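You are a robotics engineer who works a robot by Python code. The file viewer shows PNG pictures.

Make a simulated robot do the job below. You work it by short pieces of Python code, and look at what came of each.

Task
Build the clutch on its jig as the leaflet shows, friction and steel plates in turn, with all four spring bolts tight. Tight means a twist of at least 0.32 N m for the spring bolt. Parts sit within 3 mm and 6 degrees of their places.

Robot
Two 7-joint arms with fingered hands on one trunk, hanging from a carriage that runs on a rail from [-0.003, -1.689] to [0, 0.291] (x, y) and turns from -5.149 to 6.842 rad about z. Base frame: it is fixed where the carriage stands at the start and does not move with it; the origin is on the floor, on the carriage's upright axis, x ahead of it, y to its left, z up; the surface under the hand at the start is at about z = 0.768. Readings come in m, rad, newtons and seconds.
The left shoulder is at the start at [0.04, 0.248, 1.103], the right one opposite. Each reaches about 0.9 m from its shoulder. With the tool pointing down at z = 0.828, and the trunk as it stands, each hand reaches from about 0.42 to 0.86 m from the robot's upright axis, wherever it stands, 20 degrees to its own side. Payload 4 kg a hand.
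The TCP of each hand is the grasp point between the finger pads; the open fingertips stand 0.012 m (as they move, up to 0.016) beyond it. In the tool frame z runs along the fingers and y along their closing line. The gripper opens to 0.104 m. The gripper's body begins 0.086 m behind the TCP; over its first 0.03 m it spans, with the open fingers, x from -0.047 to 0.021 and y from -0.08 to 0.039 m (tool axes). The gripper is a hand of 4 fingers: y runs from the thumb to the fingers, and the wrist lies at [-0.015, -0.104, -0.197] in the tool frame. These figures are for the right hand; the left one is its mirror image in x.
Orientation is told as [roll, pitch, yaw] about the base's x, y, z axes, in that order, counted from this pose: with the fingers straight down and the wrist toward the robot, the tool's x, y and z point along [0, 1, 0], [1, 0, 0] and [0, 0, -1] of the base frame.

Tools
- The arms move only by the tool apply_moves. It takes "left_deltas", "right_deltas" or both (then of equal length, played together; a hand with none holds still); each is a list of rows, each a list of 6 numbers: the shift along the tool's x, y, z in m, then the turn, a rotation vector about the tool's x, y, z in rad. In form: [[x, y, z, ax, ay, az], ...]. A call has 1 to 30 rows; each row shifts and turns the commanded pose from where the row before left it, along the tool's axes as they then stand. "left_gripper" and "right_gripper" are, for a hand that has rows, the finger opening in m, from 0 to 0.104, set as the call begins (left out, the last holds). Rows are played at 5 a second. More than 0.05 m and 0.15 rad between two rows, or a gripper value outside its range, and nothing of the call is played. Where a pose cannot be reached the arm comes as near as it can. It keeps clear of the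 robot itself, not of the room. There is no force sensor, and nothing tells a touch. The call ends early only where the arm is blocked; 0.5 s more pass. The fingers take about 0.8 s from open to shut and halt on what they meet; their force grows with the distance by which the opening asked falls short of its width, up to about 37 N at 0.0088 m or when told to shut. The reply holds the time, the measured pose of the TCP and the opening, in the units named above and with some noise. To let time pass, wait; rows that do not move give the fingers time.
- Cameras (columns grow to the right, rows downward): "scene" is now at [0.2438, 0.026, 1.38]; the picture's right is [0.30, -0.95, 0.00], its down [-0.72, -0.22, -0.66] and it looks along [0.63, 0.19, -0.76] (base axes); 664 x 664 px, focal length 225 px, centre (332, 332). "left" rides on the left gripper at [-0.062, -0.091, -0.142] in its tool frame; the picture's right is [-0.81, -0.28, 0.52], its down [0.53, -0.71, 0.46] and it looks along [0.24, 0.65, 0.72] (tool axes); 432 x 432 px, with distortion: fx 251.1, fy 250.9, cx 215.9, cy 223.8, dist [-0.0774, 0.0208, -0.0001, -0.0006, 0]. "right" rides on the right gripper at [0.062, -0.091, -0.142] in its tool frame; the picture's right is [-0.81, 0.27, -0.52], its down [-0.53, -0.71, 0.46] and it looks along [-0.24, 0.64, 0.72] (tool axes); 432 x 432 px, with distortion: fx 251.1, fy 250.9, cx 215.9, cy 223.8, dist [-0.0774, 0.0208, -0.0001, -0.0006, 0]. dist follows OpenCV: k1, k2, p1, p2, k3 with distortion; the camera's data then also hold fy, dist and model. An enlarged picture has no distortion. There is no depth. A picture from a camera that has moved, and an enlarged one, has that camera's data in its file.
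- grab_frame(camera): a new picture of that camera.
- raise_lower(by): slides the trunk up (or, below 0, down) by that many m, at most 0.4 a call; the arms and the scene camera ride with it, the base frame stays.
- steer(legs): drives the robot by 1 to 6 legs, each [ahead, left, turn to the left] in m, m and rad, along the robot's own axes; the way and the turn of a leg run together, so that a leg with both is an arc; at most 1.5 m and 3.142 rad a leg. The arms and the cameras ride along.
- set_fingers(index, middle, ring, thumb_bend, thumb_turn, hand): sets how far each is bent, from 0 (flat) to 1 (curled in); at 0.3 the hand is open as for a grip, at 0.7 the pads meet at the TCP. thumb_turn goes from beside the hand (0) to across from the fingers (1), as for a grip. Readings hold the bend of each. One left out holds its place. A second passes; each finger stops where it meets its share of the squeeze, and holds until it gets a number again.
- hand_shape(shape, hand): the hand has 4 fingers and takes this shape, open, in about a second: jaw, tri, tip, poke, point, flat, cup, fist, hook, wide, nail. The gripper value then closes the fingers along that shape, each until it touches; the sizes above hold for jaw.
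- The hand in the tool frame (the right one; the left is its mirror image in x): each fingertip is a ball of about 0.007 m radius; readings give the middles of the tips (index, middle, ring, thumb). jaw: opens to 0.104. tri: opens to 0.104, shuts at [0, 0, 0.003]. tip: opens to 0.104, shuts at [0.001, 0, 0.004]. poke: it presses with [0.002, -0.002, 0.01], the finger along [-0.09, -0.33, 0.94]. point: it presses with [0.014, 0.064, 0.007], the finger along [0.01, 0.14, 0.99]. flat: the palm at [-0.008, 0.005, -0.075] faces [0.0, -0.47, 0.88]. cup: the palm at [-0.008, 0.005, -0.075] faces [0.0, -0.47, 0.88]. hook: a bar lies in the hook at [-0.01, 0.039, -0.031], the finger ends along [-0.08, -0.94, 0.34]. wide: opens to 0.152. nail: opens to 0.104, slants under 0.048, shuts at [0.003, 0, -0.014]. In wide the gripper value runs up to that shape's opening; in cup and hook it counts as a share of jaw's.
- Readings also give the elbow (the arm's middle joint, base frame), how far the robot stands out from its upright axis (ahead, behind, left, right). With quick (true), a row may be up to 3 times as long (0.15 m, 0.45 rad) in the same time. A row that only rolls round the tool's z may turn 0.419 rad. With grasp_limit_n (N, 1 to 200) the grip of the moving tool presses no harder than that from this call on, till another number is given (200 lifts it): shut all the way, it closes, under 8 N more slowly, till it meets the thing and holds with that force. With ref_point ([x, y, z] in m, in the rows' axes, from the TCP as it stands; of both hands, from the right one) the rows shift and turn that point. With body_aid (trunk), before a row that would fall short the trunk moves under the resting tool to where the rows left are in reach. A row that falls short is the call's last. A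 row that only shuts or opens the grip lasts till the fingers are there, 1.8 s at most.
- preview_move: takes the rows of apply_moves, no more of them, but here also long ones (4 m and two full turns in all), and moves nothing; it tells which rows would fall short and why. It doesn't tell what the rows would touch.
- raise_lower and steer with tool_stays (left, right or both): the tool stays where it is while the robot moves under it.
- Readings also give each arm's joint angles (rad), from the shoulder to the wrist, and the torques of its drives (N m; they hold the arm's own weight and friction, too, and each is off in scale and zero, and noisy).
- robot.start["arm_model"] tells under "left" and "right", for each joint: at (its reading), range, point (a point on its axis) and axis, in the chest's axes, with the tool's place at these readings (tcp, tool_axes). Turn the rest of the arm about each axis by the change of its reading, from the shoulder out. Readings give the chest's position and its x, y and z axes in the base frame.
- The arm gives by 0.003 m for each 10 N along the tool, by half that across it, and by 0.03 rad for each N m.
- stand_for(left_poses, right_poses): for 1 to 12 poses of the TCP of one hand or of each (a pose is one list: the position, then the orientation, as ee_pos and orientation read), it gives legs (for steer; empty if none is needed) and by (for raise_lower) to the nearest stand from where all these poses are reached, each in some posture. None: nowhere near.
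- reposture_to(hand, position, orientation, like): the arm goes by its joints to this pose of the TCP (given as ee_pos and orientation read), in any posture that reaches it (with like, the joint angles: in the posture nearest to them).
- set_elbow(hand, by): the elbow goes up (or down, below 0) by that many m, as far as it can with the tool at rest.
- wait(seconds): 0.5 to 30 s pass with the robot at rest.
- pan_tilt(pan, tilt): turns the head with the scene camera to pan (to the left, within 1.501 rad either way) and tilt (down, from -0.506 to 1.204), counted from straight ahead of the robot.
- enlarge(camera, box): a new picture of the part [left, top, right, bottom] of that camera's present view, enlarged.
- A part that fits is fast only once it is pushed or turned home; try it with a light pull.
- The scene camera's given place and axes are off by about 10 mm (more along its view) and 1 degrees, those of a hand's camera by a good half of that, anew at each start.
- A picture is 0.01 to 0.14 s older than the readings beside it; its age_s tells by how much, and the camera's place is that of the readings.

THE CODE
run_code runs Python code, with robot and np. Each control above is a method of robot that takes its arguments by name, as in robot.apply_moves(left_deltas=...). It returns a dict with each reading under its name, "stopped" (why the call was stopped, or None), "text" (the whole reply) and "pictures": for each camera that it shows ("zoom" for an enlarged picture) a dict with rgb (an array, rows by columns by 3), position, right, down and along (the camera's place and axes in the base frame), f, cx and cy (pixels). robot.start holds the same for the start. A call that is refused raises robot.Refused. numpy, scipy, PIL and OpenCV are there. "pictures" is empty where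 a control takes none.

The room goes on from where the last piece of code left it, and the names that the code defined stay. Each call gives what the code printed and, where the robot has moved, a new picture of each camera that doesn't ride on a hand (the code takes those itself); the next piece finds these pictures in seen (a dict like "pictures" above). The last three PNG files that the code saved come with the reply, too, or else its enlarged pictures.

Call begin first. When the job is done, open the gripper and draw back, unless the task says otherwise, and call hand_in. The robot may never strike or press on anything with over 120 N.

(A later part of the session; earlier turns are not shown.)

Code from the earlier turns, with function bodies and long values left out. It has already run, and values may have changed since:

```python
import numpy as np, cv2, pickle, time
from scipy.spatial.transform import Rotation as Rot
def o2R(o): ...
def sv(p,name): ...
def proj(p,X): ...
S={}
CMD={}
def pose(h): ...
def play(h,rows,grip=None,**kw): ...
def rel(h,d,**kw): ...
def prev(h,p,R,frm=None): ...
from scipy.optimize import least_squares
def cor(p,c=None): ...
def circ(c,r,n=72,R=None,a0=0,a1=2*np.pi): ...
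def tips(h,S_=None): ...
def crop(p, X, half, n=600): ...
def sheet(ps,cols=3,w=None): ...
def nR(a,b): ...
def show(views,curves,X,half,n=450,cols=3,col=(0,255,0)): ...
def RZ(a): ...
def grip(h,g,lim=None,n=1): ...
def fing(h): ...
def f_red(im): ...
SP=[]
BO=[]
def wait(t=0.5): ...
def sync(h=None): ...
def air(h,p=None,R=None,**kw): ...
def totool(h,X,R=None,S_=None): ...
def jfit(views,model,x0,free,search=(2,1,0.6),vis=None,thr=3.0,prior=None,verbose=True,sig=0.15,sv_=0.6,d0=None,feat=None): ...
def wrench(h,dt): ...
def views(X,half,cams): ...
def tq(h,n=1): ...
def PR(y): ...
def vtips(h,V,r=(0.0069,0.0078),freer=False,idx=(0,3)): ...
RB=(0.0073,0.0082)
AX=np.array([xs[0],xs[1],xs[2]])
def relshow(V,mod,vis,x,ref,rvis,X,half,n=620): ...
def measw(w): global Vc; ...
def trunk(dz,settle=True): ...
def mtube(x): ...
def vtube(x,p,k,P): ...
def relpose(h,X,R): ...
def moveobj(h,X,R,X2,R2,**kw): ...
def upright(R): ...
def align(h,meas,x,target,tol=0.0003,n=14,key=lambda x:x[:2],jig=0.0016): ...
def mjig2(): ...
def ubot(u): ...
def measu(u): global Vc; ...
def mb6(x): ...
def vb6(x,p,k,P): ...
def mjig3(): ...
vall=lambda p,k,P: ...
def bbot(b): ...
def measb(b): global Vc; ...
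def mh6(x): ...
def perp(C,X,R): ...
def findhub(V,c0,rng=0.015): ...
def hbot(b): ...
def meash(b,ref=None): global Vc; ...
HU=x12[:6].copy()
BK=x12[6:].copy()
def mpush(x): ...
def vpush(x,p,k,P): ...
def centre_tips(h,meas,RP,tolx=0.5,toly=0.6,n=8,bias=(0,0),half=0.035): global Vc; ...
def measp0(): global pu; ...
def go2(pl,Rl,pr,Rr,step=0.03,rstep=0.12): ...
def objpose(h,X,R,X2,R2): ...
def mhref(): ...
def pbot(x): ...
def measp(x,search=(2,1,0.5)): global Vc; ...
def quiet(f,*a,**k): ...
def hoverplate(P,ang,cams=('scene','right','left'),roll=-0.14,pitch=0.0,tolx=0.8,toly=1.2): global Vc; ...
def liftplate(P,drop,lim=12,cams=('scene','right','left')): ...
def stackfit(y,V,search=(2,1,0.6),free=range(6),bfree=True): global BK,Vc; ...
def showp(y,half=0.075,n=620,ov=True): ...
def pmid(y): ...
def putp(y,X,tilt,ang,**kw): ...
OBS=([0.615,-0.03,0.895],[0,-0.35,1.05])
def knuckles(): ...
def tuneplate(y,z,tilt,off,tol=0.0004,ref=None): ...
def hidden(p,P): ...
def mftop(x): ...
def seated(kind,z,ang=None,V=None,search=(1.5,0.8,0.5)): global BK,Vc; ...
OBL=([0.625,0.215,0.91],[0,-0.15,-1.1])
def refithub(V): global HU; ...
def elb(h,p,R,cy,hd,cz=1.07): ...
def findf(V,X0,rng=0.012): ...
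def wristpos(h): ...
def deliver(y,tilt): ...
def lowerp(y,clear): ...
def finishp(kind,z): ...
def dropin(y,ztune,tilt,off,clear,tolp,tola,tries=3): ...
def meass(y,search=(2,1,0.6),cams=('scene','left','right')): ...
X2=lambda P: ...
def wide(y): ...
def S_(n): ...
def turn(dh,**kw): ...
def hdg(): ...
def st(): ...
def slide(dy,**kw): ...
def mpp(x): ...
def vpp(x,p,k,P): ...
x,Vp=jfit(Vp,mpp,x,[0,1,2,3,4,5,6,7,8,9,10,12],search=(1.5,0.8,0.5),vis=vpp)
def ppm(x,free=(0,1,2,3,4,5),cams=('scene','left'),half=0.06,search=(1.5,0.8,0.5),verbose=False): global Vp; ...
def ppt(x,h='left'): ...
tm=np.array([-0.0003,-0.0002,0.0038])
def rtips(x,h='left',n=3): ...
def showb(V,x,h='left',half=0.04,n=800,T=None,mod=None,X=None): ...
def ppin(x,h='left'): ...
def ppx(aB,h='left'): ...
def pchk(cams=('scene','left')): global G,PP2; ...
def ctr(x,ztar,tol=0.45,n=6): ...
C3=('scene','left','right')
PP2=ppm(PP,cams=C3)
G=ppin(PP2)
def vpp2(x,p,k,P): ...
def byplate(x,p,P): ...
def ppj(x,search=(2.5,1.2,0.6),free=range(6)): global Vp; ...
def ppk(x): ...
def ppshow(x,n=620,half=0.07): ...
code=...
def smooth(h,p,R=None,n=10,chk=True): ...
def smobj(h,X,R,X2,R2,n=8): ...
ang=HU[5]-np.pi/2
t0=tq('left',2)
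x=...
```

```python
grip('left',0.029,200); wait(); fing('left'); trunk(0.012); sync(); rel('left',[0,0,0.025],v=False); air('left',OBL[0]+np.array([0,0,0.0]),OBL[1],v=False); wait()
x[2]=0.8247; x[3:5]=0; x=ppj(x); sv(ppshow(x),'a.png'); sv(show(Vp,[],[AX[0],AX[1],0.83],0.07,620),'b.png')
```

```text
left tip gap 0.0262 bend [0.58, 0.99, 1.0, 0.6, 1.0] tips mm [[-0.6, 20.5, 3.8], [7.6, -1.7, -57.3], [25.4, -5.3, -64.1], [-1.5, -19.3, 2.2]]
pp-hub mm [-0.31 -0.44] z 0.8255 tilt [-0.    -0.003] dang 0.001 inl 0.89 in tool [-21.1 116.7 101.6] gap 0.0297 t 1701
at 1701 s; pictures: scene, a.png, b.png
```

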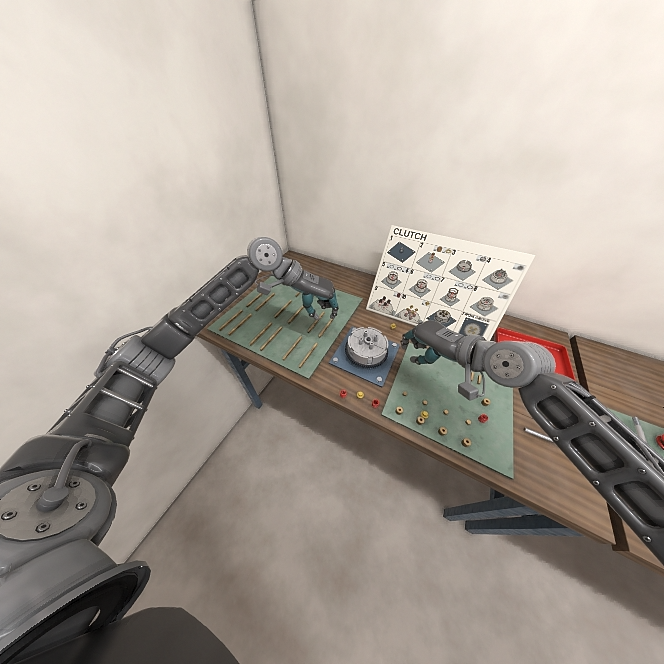

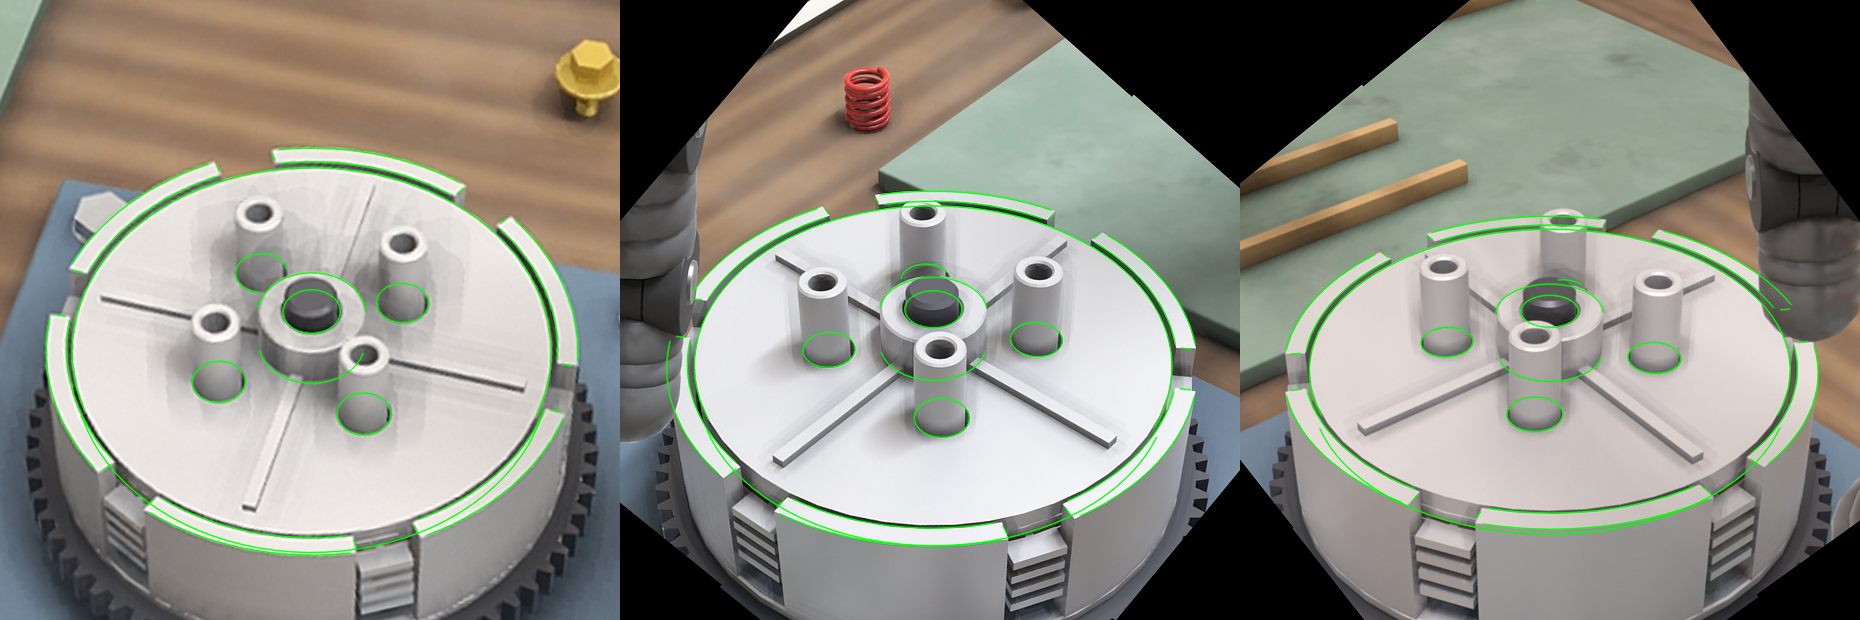

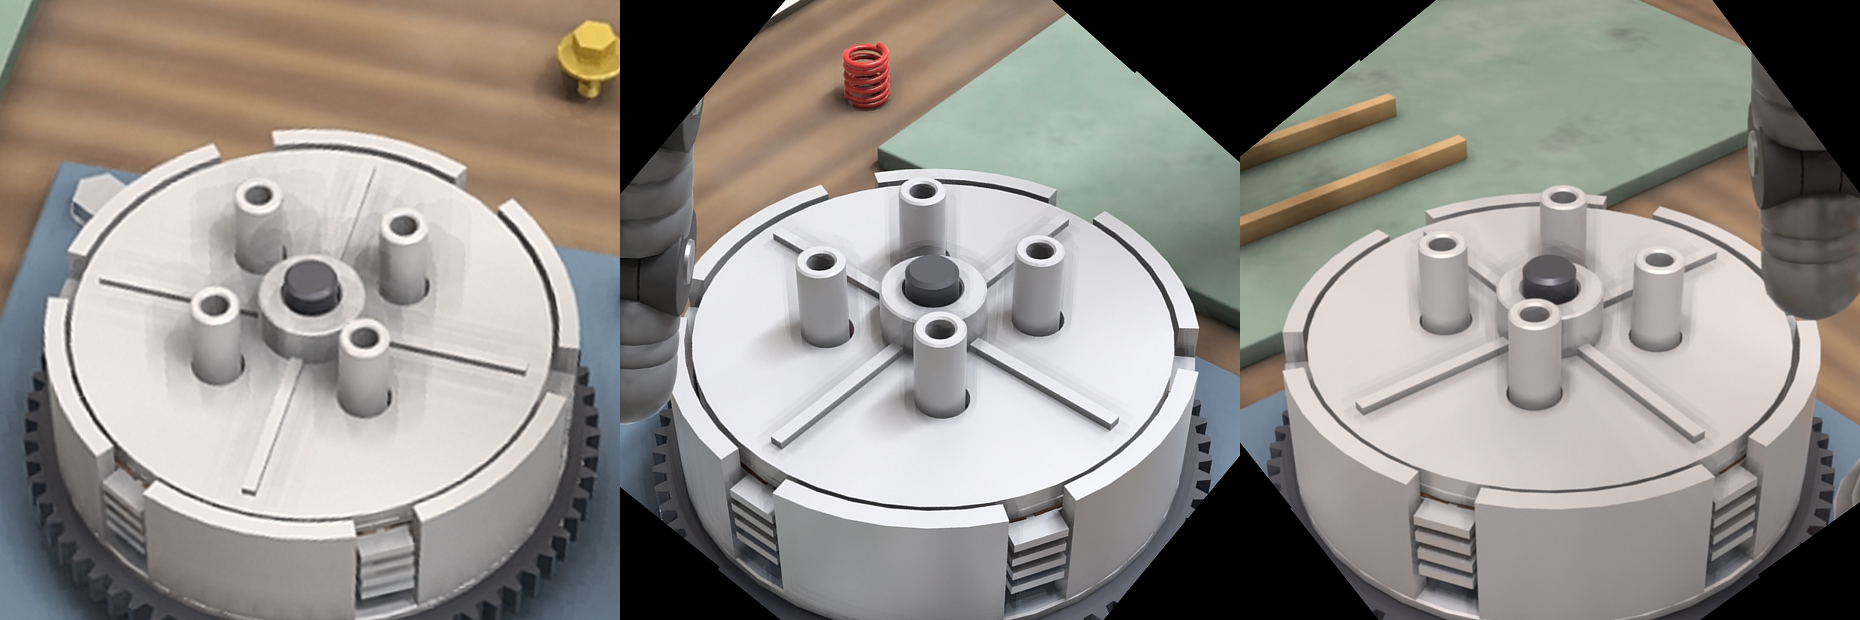

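```python
PPS=x.copy(); refithub(Vp); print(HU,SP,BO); S_('f_red'); S_('blob')
air('left',[0.505,0.10,0.86],[0,0,-0.8]); air('right',[0.52,-0.08,0.88],[0,-0.2,1.2]); wait()
V=views([0.505,0.091,0.77],0.025,C3); a=show(V,[],[0.505,0.091,0.77],0.02,620)
V2=views([0.515,0.046,0.77],0.08,C3); b=show(V2,[],[0.515,0.046,0.77],0.08,620)
sv(np.vstack([a,b]),'a.png'); st()
```

```text
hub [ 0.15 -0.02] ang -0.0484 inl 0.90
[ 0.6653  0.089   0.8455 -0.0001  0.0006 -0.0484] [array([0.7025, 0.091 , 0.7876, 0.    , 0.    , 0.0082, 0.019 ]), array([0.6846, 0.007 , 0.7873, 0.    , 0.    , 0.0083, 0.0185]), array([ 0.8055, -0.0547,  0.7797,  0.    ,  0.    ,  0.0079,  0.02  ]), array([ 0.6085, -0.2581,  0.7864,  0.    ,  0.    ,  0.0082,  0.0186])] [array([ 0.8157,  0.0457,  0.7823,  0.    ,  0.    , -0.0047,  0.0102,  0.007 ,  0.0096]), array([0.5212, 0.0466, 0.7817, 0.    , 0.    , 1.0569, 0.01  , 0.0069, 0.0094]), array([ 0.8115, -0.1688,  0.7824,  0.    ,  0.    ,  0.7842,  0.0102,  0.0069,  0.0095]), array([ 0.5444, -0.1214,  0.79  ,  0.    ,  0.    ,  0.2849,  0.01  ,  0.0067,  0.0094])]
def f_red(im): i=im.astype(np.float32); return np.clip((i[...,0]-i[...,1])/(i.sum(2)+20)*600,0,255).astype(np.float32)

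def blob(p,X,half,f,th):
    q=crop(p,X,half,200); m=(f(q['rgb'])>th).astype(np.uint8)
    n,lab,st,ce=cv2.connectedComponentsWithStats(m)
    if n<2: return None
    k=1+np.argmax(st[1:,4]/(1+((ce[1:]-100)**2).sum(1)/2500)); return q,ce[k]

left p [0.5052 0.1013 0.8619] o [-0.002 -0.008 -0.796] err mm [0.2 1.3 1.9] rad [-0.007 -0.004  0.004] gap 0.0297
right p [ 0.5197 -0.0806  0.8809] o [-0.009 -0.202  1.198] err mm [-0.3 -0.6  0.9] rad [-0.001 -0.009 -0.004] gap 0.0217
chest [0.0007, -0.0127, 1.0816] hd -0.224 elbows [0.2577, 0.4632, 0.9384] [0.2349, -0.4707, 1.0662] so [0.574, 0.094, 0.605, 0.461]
at 1704 s; pictures: scene, a.png
```

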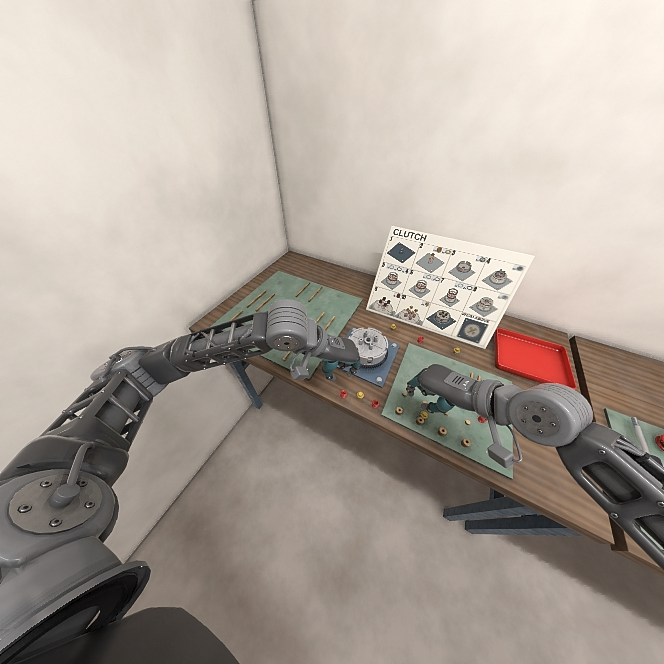

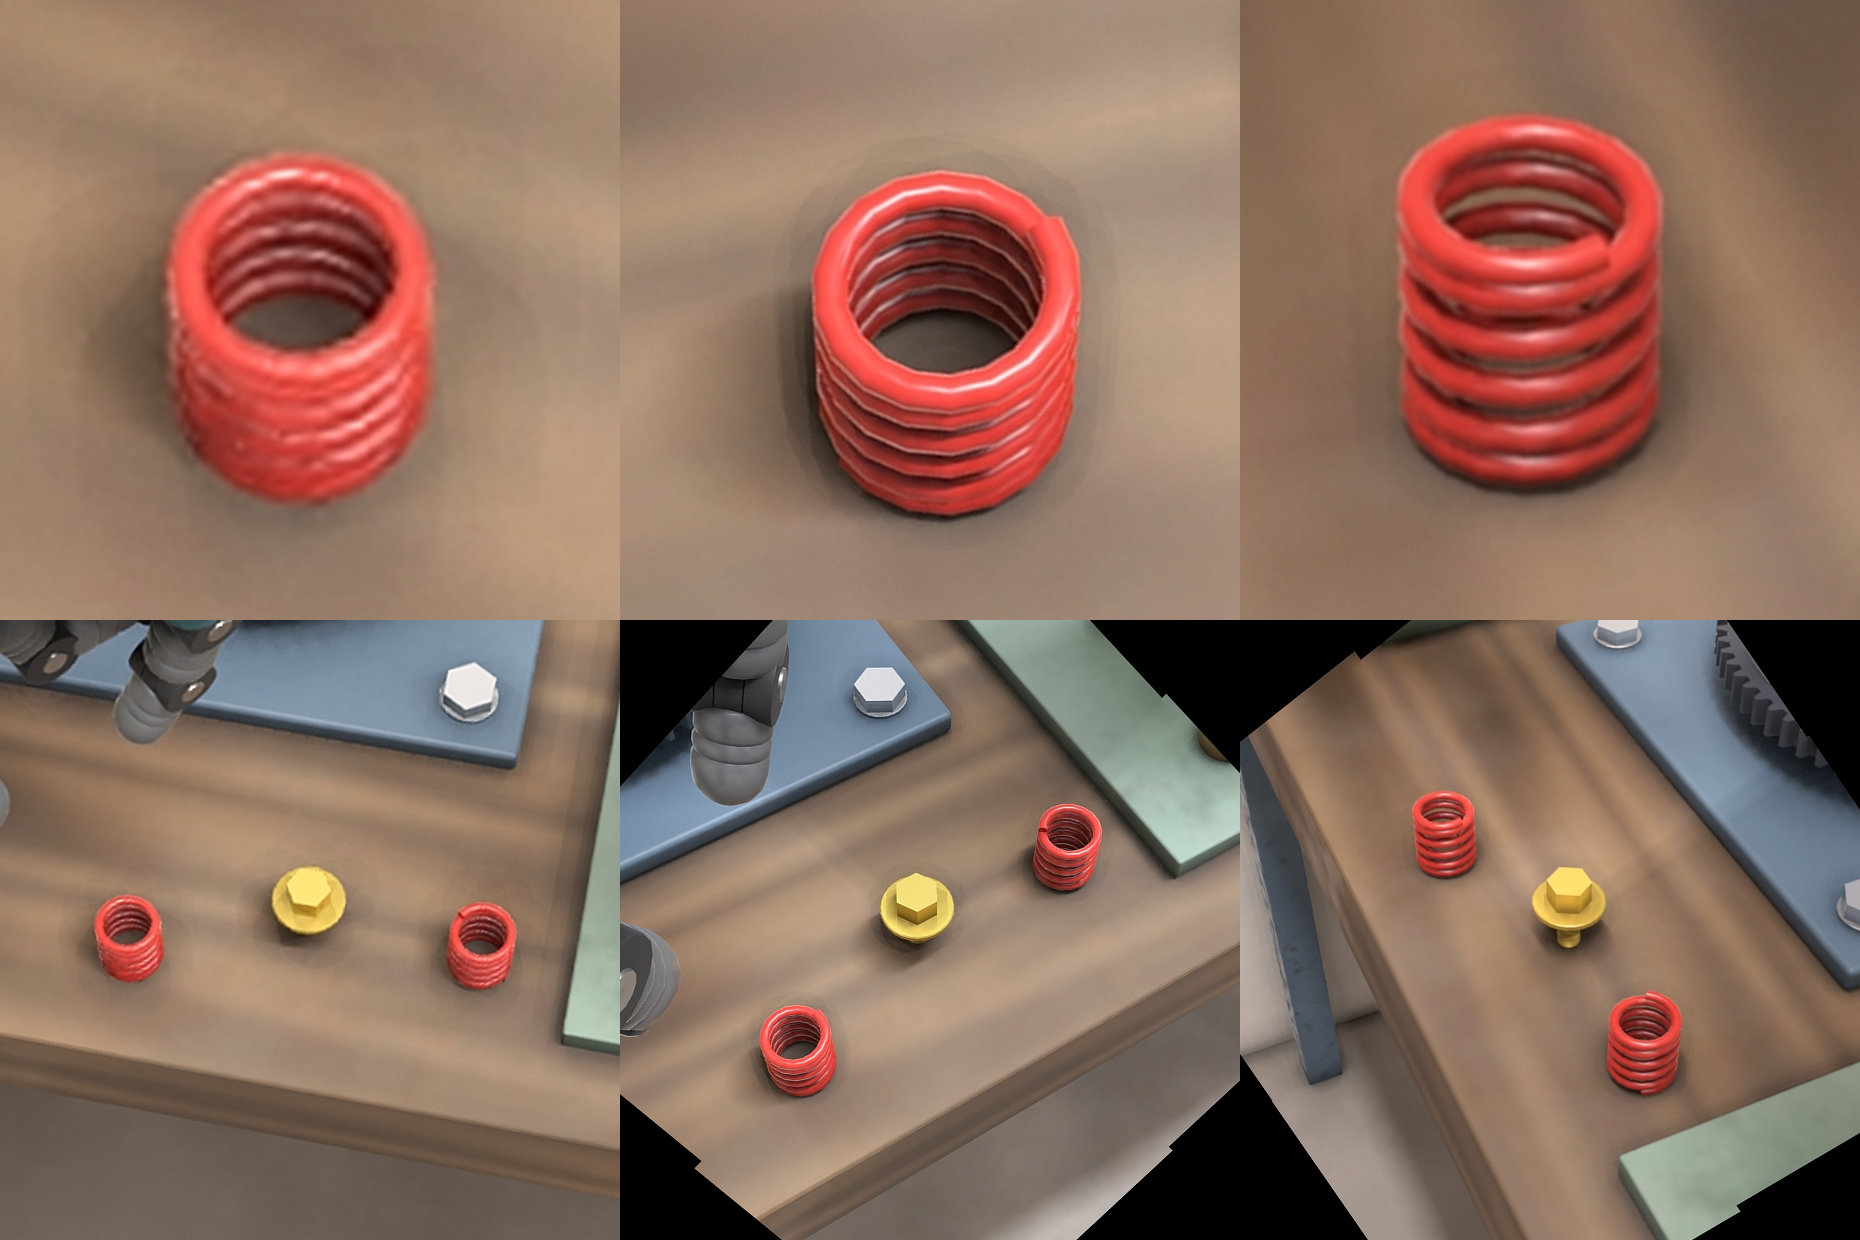

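```python
code='''
DIRS=np.c_[np.cos(np.arange(48)*np.pi/24),np.sin(np.arange(48)*np.pi/24)]
def support(p,X,half,f,th,n=300,near=None):
    q=crop(p,X,half,n); g=cv2.GaussianBlur(f(q['rgb']),(0,0),0.7); m=(g>th).astype(np.uint8)
    if near is not None:
        mk=np.zeros_like(m); uv=proj(q,near[0]); cv2.fillConvexPoly(mk,cv2.convexHull(uv.astype(np.int32)),1); k=int(near[1]*n/2/half)*2+1
        m&=cv2.dilate(mk,cv2.getStructuringElement(cv2.MORPH_ELLIPSE,(k,k)))
    m=cv2.morphologyEx(m,cv2.MORPH_OPEN,np.ones((3,3),np.uint8))
    ii,jj=np.nonzero(m)
    if len(ii)<150: return None
    return q,(np.c_[jj,ii]@DIRS.T).max(0)+0.4,n/2/half/1000,m
def hfit(V,pts,rad,x,free,f,th,half=0.02,margin=(0.005,0.002),prior=None,vshift=0.0):
    x=np.array(x,float); free=list(free)
    for mg in margin:
        O=[o for o in (support(p,x[:3],half,f,th,near=(pts(x),mg+rad)) for p in V) if o]
        def rs(y,raw=False):
            z=x.copy(); z[free]=y[:len(free)]; P=pts(z); sh=y[len(free):].reshape(-1,2) if vshift else np.zeros((len(O),2))
            e=np.array([(s-(proj(q,P)@DIRS.T).max(0))/sc-rad*1000-DIRS@d_*1000 for (q,s,sc,_),d_ in zip(O,sh)])
            if raw: return e
            e=e.ravel(); fs=np.where(e<0,0.12 if mg<0.003 else 0.4,0.6); o=[np.sign(e)*fs*np.sqrt(np.log1p((e/fs)**2))]
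            if prior is not None: o.append(prior(z))
            if vshift: o.append(sh.ravel()*1000/vshift*0.3)
            return np.concatenate(o)
        y=least_squares(rs,np.r_[x[free],np.zeros(2*len(O) if vshift else 0)],x_scale=0.001,max_nfev=40).x; x[free]=y[:len(free)]
    e=rs(y,True); hfit.inl=(np.abs(e)<0.25).mean(1); hfit.e=e; hfit.O=O
    return x
def pspr(x): # cx cy zmid a b Rc H
    R=nR(x[3],x[4]); c=np.array(x[:3]); return np.vstack([circ(c+s*R[:,2]*x[6]/2,x[5],36,R) for s in(1,-1)])
def sfit(V,x,free=range(5),**kw):
    return hfit(V,pspr,0.00115,x,free,f_red,RTH,prior=lambda z:z[3:5]*3,**kw)
def hshow(pts,x,n=450):
    out=[]
    for q,s,sc,m in hfit.O:
        im=q['rgb'].copy(); cs,_=cv2.findContours(m,cv2.RETR_EXTERNAL,cv2.CHAIN_APPROX_NONE); cv2.drawContours(im,cs,-1,(0,0,255),1)
        for u in proj(q,pts(x)): cv2.circle(im,(int(round(u[0])),int(round(u[1]))),1,(0,255,0),-1)
        out.append(im)
    return sheet(out,3,n)
'''
open('lib35.py','w').write(code); exec(code)
q=crop(V[0],[0.505,0.091,0.77],0.02,300); g=f_red(q['rgb']); print(np.percentile(g,[5,50,75,85,95]))
RTH=140
x=np.array([0.505,0.091,0.7698,0,0,0.00715,0.0175])
x=sfit(V,x,free=[0,1,2,5,6],vshift=0.7); print(x.round(4),hfit.inl); a=hshow(pspr,x)
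x2=sfit(V,x,free=range(5),vshift=0.7); print(x2.round(4),hfit.inl)
V2=views([0.521,0.0,0.77],0.025,C3); x3=sfit(V2,[0.521,0,*x[2:]],free=[0,1,2,5,6],vshift=0.7); print(x3.round(4),hfit.inl); print(sfit(V2,x3,vshift=0.7).round(4))
sv(np.vstack([a,hshow(pspr,x3)]),'a.png'); SB=x.copy(); SA=x3.copy()
```

```text
[ 35.6164  42.439   47.3186 153.8462 228.1119]
[0.5026 0.0906 0.7715 0.     0.     0.0072 0.0159] [1.     0.9583 1.    ]
[ 0.5025  0.0906  0.7716  0.0055 -0.0035  0.0072  0.0159] [0.9792 0.9792 1.    ]
[0.5183 0.0015 0.7713 0.     0.     0.0072 0.0172] [0.6875 0.6042 0.7917]
[ 0.5183  0.0016  0.7709 -0.0097 -0.0077  0.0072  0.0172]
at 1704 s; pictures: a.png
```

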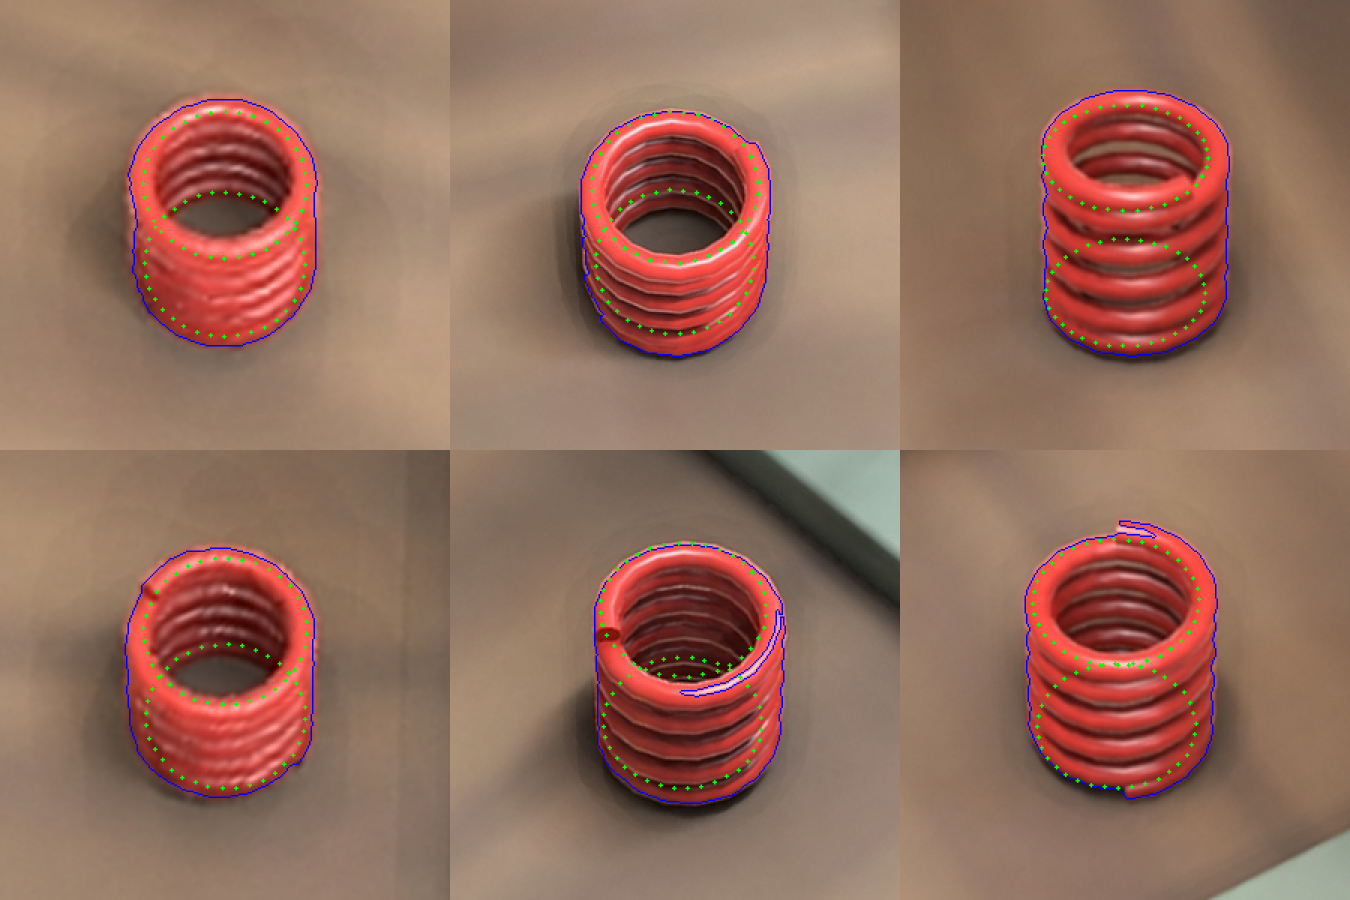

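```python
S_('shifted')
code='''
def hfitv(V,pts,rad,x,free,f,th,half=0.02,prior=None,sg={'scene':0.35,'left':0.8,'right':0.8},margin=(0.005,0.002)):
    """outline fit with a shift for every view; returns x and shifted views"""
    x=np.array(x,float); free=list(free); V=[cor(p) for p in V]; SH=np.zeros((len(V),2)); 
    for mg in margin:
        O=[(i,o) for i,o in enumerate(support(p,x[:3],half,f,th,near=(pts(x),mg+rad+0.001)) for p in V) if o]
        w=np.array([1/sg[V[i]['cam']] for i,o in O])[:,None]
        def rs(y,raw=False):
            z=x.copy(); z[free]=y[:len(free)]; P=pts(z); sh=y[len(free):].reshape(-1,2)
            e=np.array([(s-(proj(q,P)@DIRS.T).max(0))/sc-rad*1000-DIRS@d_*1000 for (i,(q,s,sc,_)),d_ in zip(O,sh)])
            if raw: return e
            e=e.ravel(); fs=np.where(e<0,0.12 if mg<0.003 else 0.4,0.6); o=[np.sign(e)*fs*np.sqrt(np.log1p((e/fs)**2)),(sh*1000*w).ravel()*0.3]
            if prior is not None: o.append(prior(z))
            return np.concatenate(o)
        y=least_squares(rs,np.r_[x[free],SH[[i for i,o in O]].ravel()],x_scale=0.001,max_nfev=40).x; x[free]=y[:len(free)]; SH[[i for i,o in O]]=y[len(free):].reshape(-1,2)
    e=rs(y,True); hfit.inl=(np.abs(e)<0.25).mean(1); hfit.SH=SH; W=list(V); hfit.O=[]
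    for i,(q,s,sc,m) in O:
        d=-(q['right']*SH[i,0]+q['down']*SH[i,1]); W[i]=dict(V[i]); W[i]['position']=np.array(V[i]['position'])+d; q=dict(q); q['position']=np.array(q['position'])+d; hfit.O.append((q,s,sc,m))
    return x,W
def sloc(x,free=(0,1,2),cams=C3,half=0.038):
    global Vp
    V=views(x[:3]+[0,0,0.006],half,cams); x,Vp=hfitv(V,pspr,0.00115,x,free,f_red,RTH,prior=lambda z:z[3:5]*3); return x
def tipctr(h,meas,x,key,ztar,tol=0.5,n=5,yb=-0.0004):
    for i in range(n+1):
        wait(); x=meas(x); T=quiet(vtips,h,Vp,RB); Tr=tips(h)[[0,3]]; R=CMD[h][1]; c=key(x)
        ew=(T.mean(0)[:2]-c[:2]-yb*R[:2,1])*1000; hg=(T[:,2]-c[2])*1000
        print('obj',c.round(4),'tips off',ew.round(2),'read',((Tr.mean(0)[:2]-c[:2]-yb*R[:2,1])*1000).round(1),'h',hg.round(1),'inl',hfit.inl.round(2))
        if (np.linalg.norm(ew)<tol and abs(hg.mean()-ztar)<3) or i==n: break
        rel(h,[-ew[0]/1000,-ew[1]/1000,(ztar-hg.mean())/1000+(0.0012 if i%2 else -0.0012)*(i>0)],v=False)
    return x,T
'''
open('lib36.py','w').write(code); exec(code)
SB[5:7]=[0.0072,0.0168]; SA[5:7]=[0.0072,0.0168]; SB[3:5]=0; SA[3:5]=0
grip('left',0.026,200); Rs=o2R([0,0,-0.83])
air('left',SB[:3]+[0,0,0.022]-Rs@tm,Rs,v=False)
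SB,T=tipctr('left',sloc,SB,lambda x:x[:3],20)
sv(showb(Vp,SB,T=T,half=0.035,n=620,mod=lambda x:[pspr(x)[:37],pspr(x)[37:]]),'a.png')
```

```text
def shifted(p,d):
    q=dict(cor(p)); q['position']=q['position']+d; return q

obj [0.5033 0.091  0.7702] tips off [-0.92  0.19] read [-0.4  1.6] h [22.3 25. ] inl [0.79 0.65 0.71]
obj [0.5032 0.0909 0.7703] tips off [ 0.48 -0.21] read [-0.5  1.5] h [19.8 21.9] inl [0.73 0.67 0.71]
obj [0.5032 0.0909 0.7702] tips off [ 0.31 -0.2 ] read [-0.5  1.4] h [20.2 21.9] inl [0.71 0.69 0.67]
at 1708 s; pictures: scene, a.png
```

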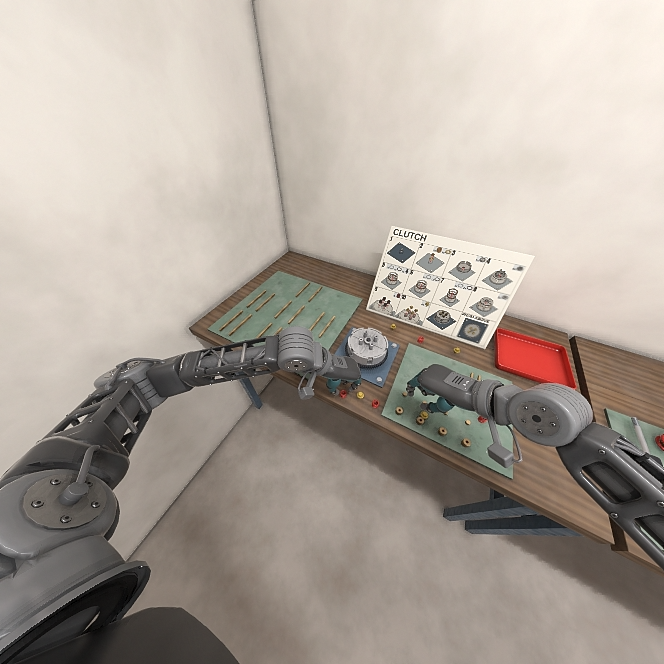

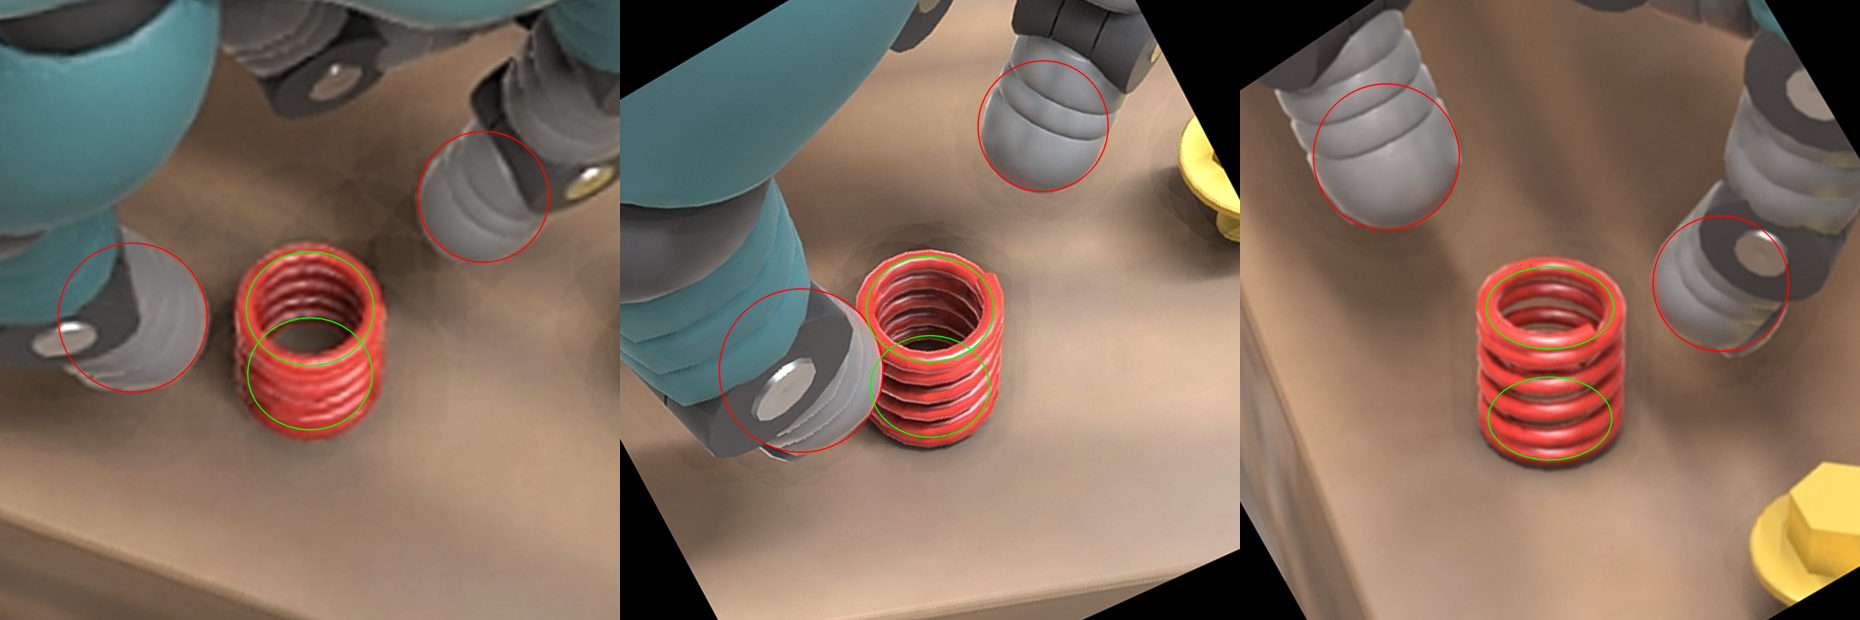

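```python
def sR(x): return nR(x[3],x[4])
def sin_(x,h='left'): return totool(h,x[:3],sR(x))
def sx(G,h='left'):
    p,R=pose(h); n=(R@G[1])[:,2]; ax=np.cross([0,0,1],n); s=np.linalg.norm(ax); rv=ax/(s+1e-12)*np.arcsin(min(s,1)); return np.r_[p+R@G[0],rv[:2],0.0072,0.0168]
def spick(x,T,h='left'):
    global G
    trunk(x[2]+0.0035-T[:,2].mean()); grip(h,0.0,4); wait(); fing(h)
    x=sloc(x,range(5)); print(x.round(4),hfit.inl.round(2)); a=hshow(pspr,x); G=sin_(x,h)
    trunk(0.012); sync(); x=sloc(sx(G,h),range(5)); G=sin_(x,h); print(x.round(4),hfit.inl.round(2),'in tool',(G[0]*1000).round(1)); fing(h)
    sv(np.vstack([a,hshow(pspr,x)]),'a.png'); return x
x=spick(SB,T)
```

```text
left tip gap 0.0106 bend [0.66, 0.98, 1.0, 0.64, 1.0] tips mm [[-1.1, 10.6, 4.1], [9.3, -2.8, -54.4], [25.1, -5.8, -61.9], [0.4, -15.8, 2.2]]
[ 0.502   0.0929  0.7694 -0.0111  0.0195  0.0072  0.0168] [0.69 0.48 0.52]
[0.5012 0.0932 0.7816 0.0204 0.0016 0.0072 0.0168] [0.85 0.65 0.52] in tool [ 0.5 -1.6  7.1]
left tip gap 0.0107 bend [0.66, 0.98, 1.0, 0.64, 1.0] tips mm [[-1.1, 10.6, 4.1], [9.3, -2.8, -54.4], [25.2, -6.0, -63.6], [0.4, -15.8, 2.2]]
at 1713 s; pictures: scene, a.png
```

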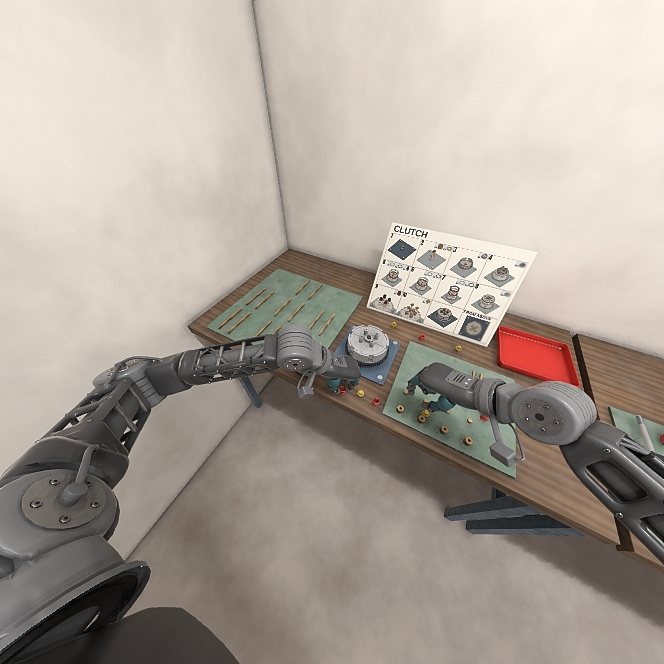

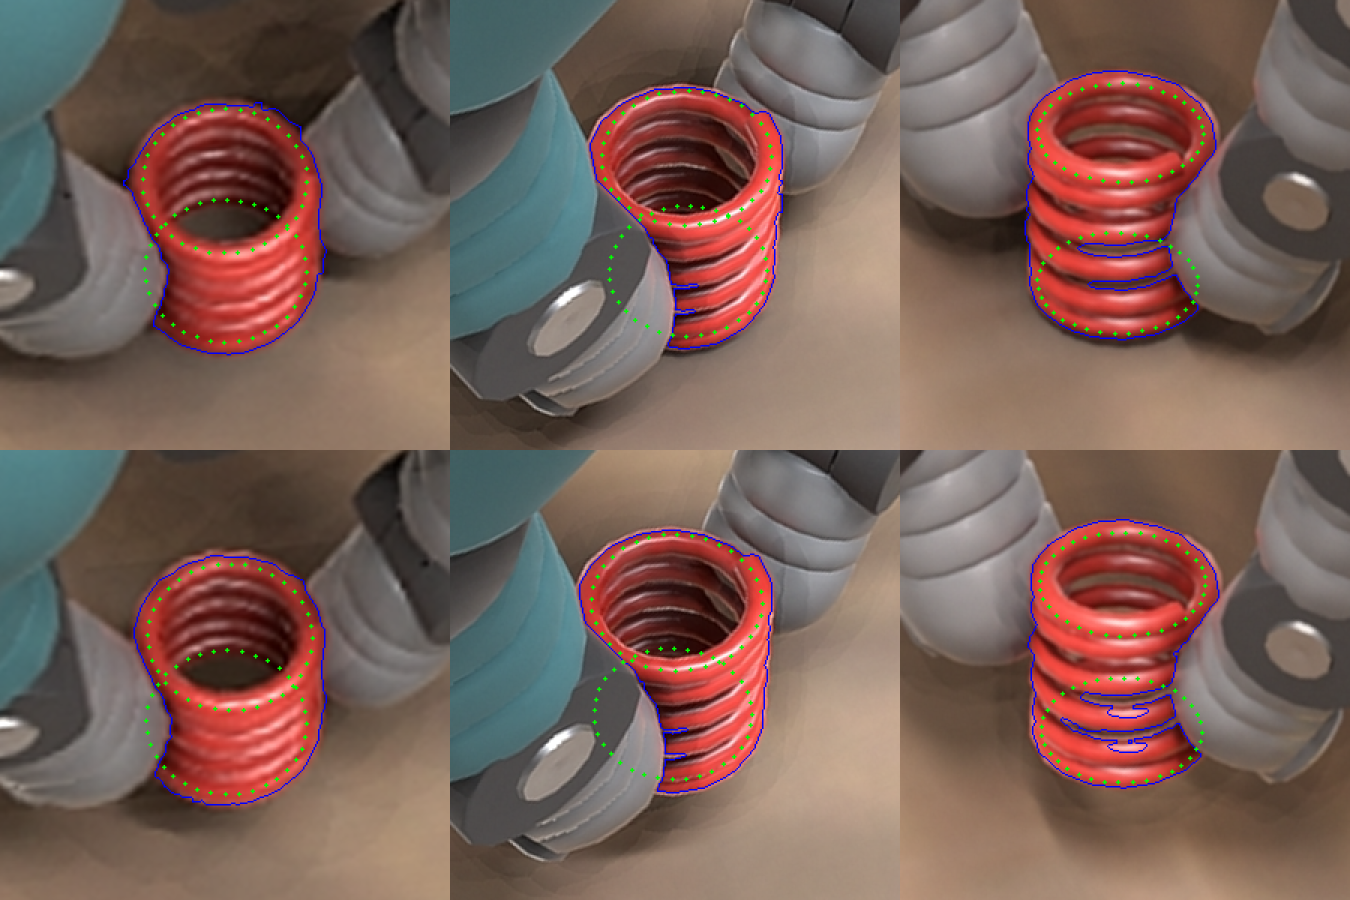

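```python
print([ (np.round(c.mean(0),4).tolist(),round(float(np.linalg.norm(c-c[:-1].mean(0),axis=1).mean()),4)) for c in mh6(HU)[:11]])
code='''
def post(k,H=None):
    H=HU if H is None else H; a=H[5]+np.pi/4+k*np.pi/2; return np.array([H[0]+0.024*np.cos(a),H[1]+0.024*np.sin(a),H[2]])
FREEP=[0,1,2,3]
def jref(V,search=(2,1,0.5)):
    global HU
    rim=mb6(BK)[1:]; nP=len(FREEP)
    M=lambda z:[circ(post(k,z),0.0029,24) for k in FREEP]+rim+[circ([AX[0],AX[1],0.8255],0.0547,96)]
    def vis(z,p,k,P):
        if k<nP: return np.ones(len(P),bool)
        if k==nP+len(rim): return np.zeros(len(P),bool)
        return P[:,2]>0.8255
    h,W=jfit(V,M,HU,[5],search=search,vis=vis,sv_=1.0,verbose=False); HU=h if nP else HU; jref.M=M; jref.vis=vis
    return W
def sbot(x): return (x[:3]-sR(x)[:,2]*0.0105)
def sj(x,k):
    global Vp
    V=views([AX[0],AX[1],0.838],0.066,C3); Vp=jref(V); inl=jfit.inl
    x,Vs=hfitv(Vp,pspr,0.00115,x,range(5),f_red,RTH,prior=lambda z:z[3:5]*3,sg={'scene':0.1,'left':0.1,'right':0.1})
    print('bottom-post mm',((sbot(x)-post(k))*1000).round(2),'tilt',x[3:5].round(3),'inl',hfit.inl.round(2),'ref %.2f'%inl,'sh',(hfit.SH*1000).round(1).ravel(),'hub %.3f'%HU[5],'gap',S['left_finger_gap'])
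    return x
def sshow(x,k,n=620,half=0.04):
    return show(Vp,[pspr(x)[:37],pspr(x)[37:]]+jref.M(HU)[:len(FREEP)],post(k)+[0,0,0.005],half,n)
'''
open('lib37.py','w').write(code); exec(code)
smooth('left',[0.52,0.11,0.885],None,n=7); air('right',OBS[0],OBS[1],v=False)
k=0; x=sx(G); smobj('left',x[:3],sR(x),post(k)+[0,0,0.0105+0.008],np.eye(3),n=10); wait()
x=sj(sx(G),k); sv(sshow(x,k),'a.png'); sv(hshow(pspr,x),'b.png')
```

```text
[([0.6816, 0.0712, 0.8455], 0.0029), ([0.6816, 0.0712, 0.8455], 0.0029), ([0.6833, 0.1051, 0.8455], 0.0029), ([0.6833, 0.1051, 0.8455], 0.0029), ([0.6494, 0.1068, 0.8455], 0.0029), ([0.6493, 0.1068, 0.8455], 0.0029), ([0.6477, 0.0728, 0.8455], 0.0029), ([0.6477, 0.0728, 0.8455], 0.0029), ([0.6659, 0.0889, 0.8017], 0.0545), ([0.6658, 0.089, 0.8196], 0.0404), ([0.6657, 0.089, 0.8196], 0.0341)]
bottom-post mm [ 0.87 -1.3   8.26] tilt [0.047 0.009] inl [0.56 0.56 0.31] ref 0.93 sh [-0.  0.  0. -0.  0. -0.] hub -0.050 gap 0.0079
at 1719 s; pictures: scene, a.png, b.png
```

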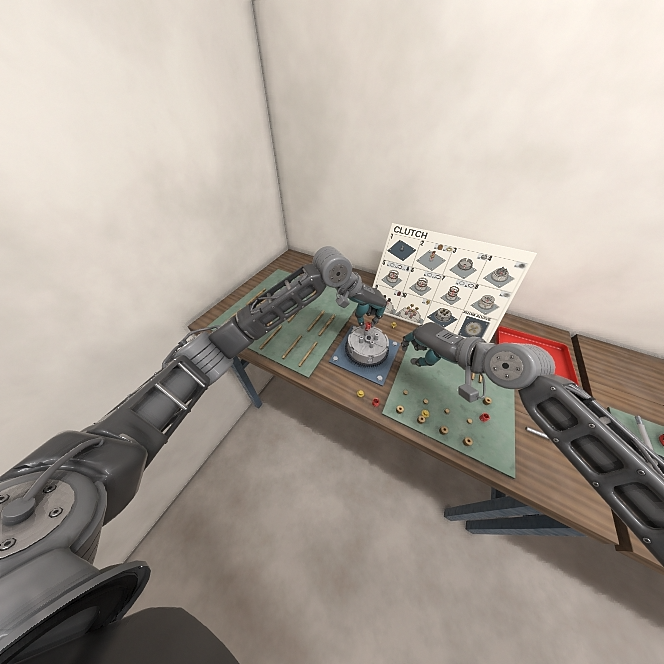

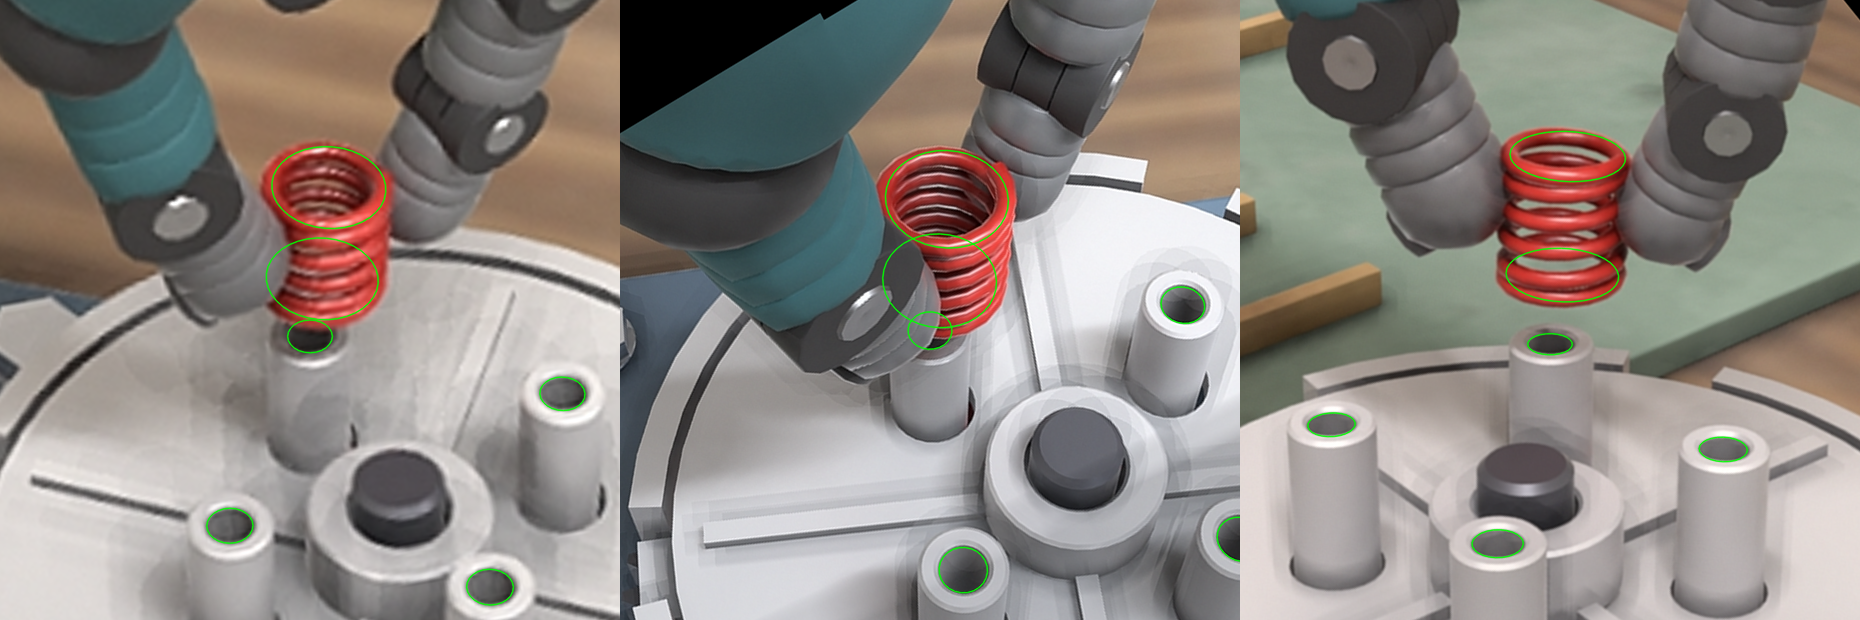

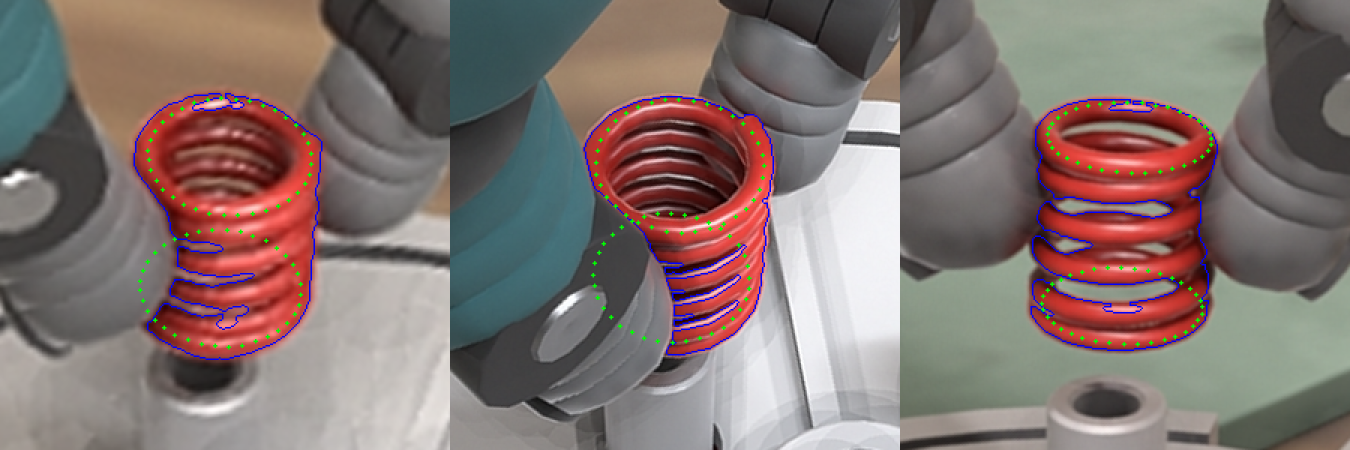

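```python
RTH=112
code='''
def sput(x,k,depth=0.007):
    x=sj(x,k)
    for it in range(2):
        if np.linalg.norm(x[3:5])<0.02 and (sbot(x)-post(k))[2]<0.005: break
        smobj('left',x[:3],sR(x),post(k)+[0,0,0.0105+0.0038],np.eye(3),n=3); wait(); x=x.copy(); x[:3]=post(k)+[0,0,0.0143]; x[3:5]=0; x=sj(x,k)
    x=align('left',lambda z:sj(z,k),x,post(k)[:2],tol=0.00035,key=lambda z:(z[:3]-sR(z)[:,2]*0.008)[:2],jig=0.0013,n=8)
    t0=tq('left',2); ok=True
    for zt in (-0.0015,-0.004,-depth):
        dz=zt-(sbot(x)-post(k))[2]; trunk(dz); F=wrench('left',tq('left',1)-t0); x=x.copy(); x[2]+=dz; x=sj(x,k); print('F',F[:3].round(2))
        if F[2]>1.5 or (sbot(x)-post(k))[2]-zt>0.0013 or np.linalg.norm(x[3:5])>0.1: ok=False; break
    sv(sshow(x,k),'a.png'); return x,ok
'''
open('lib38.py','w').write(code); exec(code)
x,ok=sput(x,k); print(ok)
```

```text
bottom-post mm [ 0.32 -1.26  8.78] tilt [0.05  0.017] inl [0.58 0.6  0.52] ref 0.93 sh [ 0.   0.1 -0.  -0.1 -0.  -0. ] hub -0.049 gap 0.0079
bottom-post mm [-0.58 -0.35  3.27] tilt [ 0.    -0.008] inl [0.67 0.58 0.52] ref 0.93 sh [ 0.  0. -0. -0. -0.  0.] hub -0.049 gap 0.0079
bottom-post mm [1.25 0.33 5.35] tilt [-0.048 -0.039] inl [0.65 0.58 0.38] ref 0.94 sh [-0.  0.  0. -0. -0.  0.] hub -0.049 gap 0.0116
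bottom-post mm [-0.17 -0.19  3.99] tilt [-0.056 -0.069] inl [0.71 0.62 0.5 ] ref 0.93 sh [-0.   0.1 -0.  -0.   0.  -0. ] hub -0.051 gap 0.0103
aligned after 2 e mm [-0.31 -0.08]
bottom-post mm [-0.11 -0.55 -1.62] tilt [-0.021 -0.006] inl [0.67 0.6  0.54] ref 0.93 sh [ 0.  0. -0. -0. -0.  0.] hub -0.050 gap 0.0097
F [0.   0.07 0.17]
bottom-post mm [-0.08 -0.54 -3.55] tilt [-0.02  -0.014] inl [0.65 0.52 0.56] ref 0.92 sh [ 0.   0.  -0.  -0.1 -0.   0. ] hub -0.050 gap 0.0097
F [-0.27  0.49 -0.3 ]
bottom-post mm [-2.72 -2.25 -7.37] tilt [-0.128  0.174] inl [0.44 0.46 0.33] ref 0.92 sh [-0.  -0.1  0.   0.1  0.   0. ] hub -0.051 gap 0.0097
F [-0.06 -0.2  -0.2 ]
False
at 1729 s; pictures: scene, a.png
```

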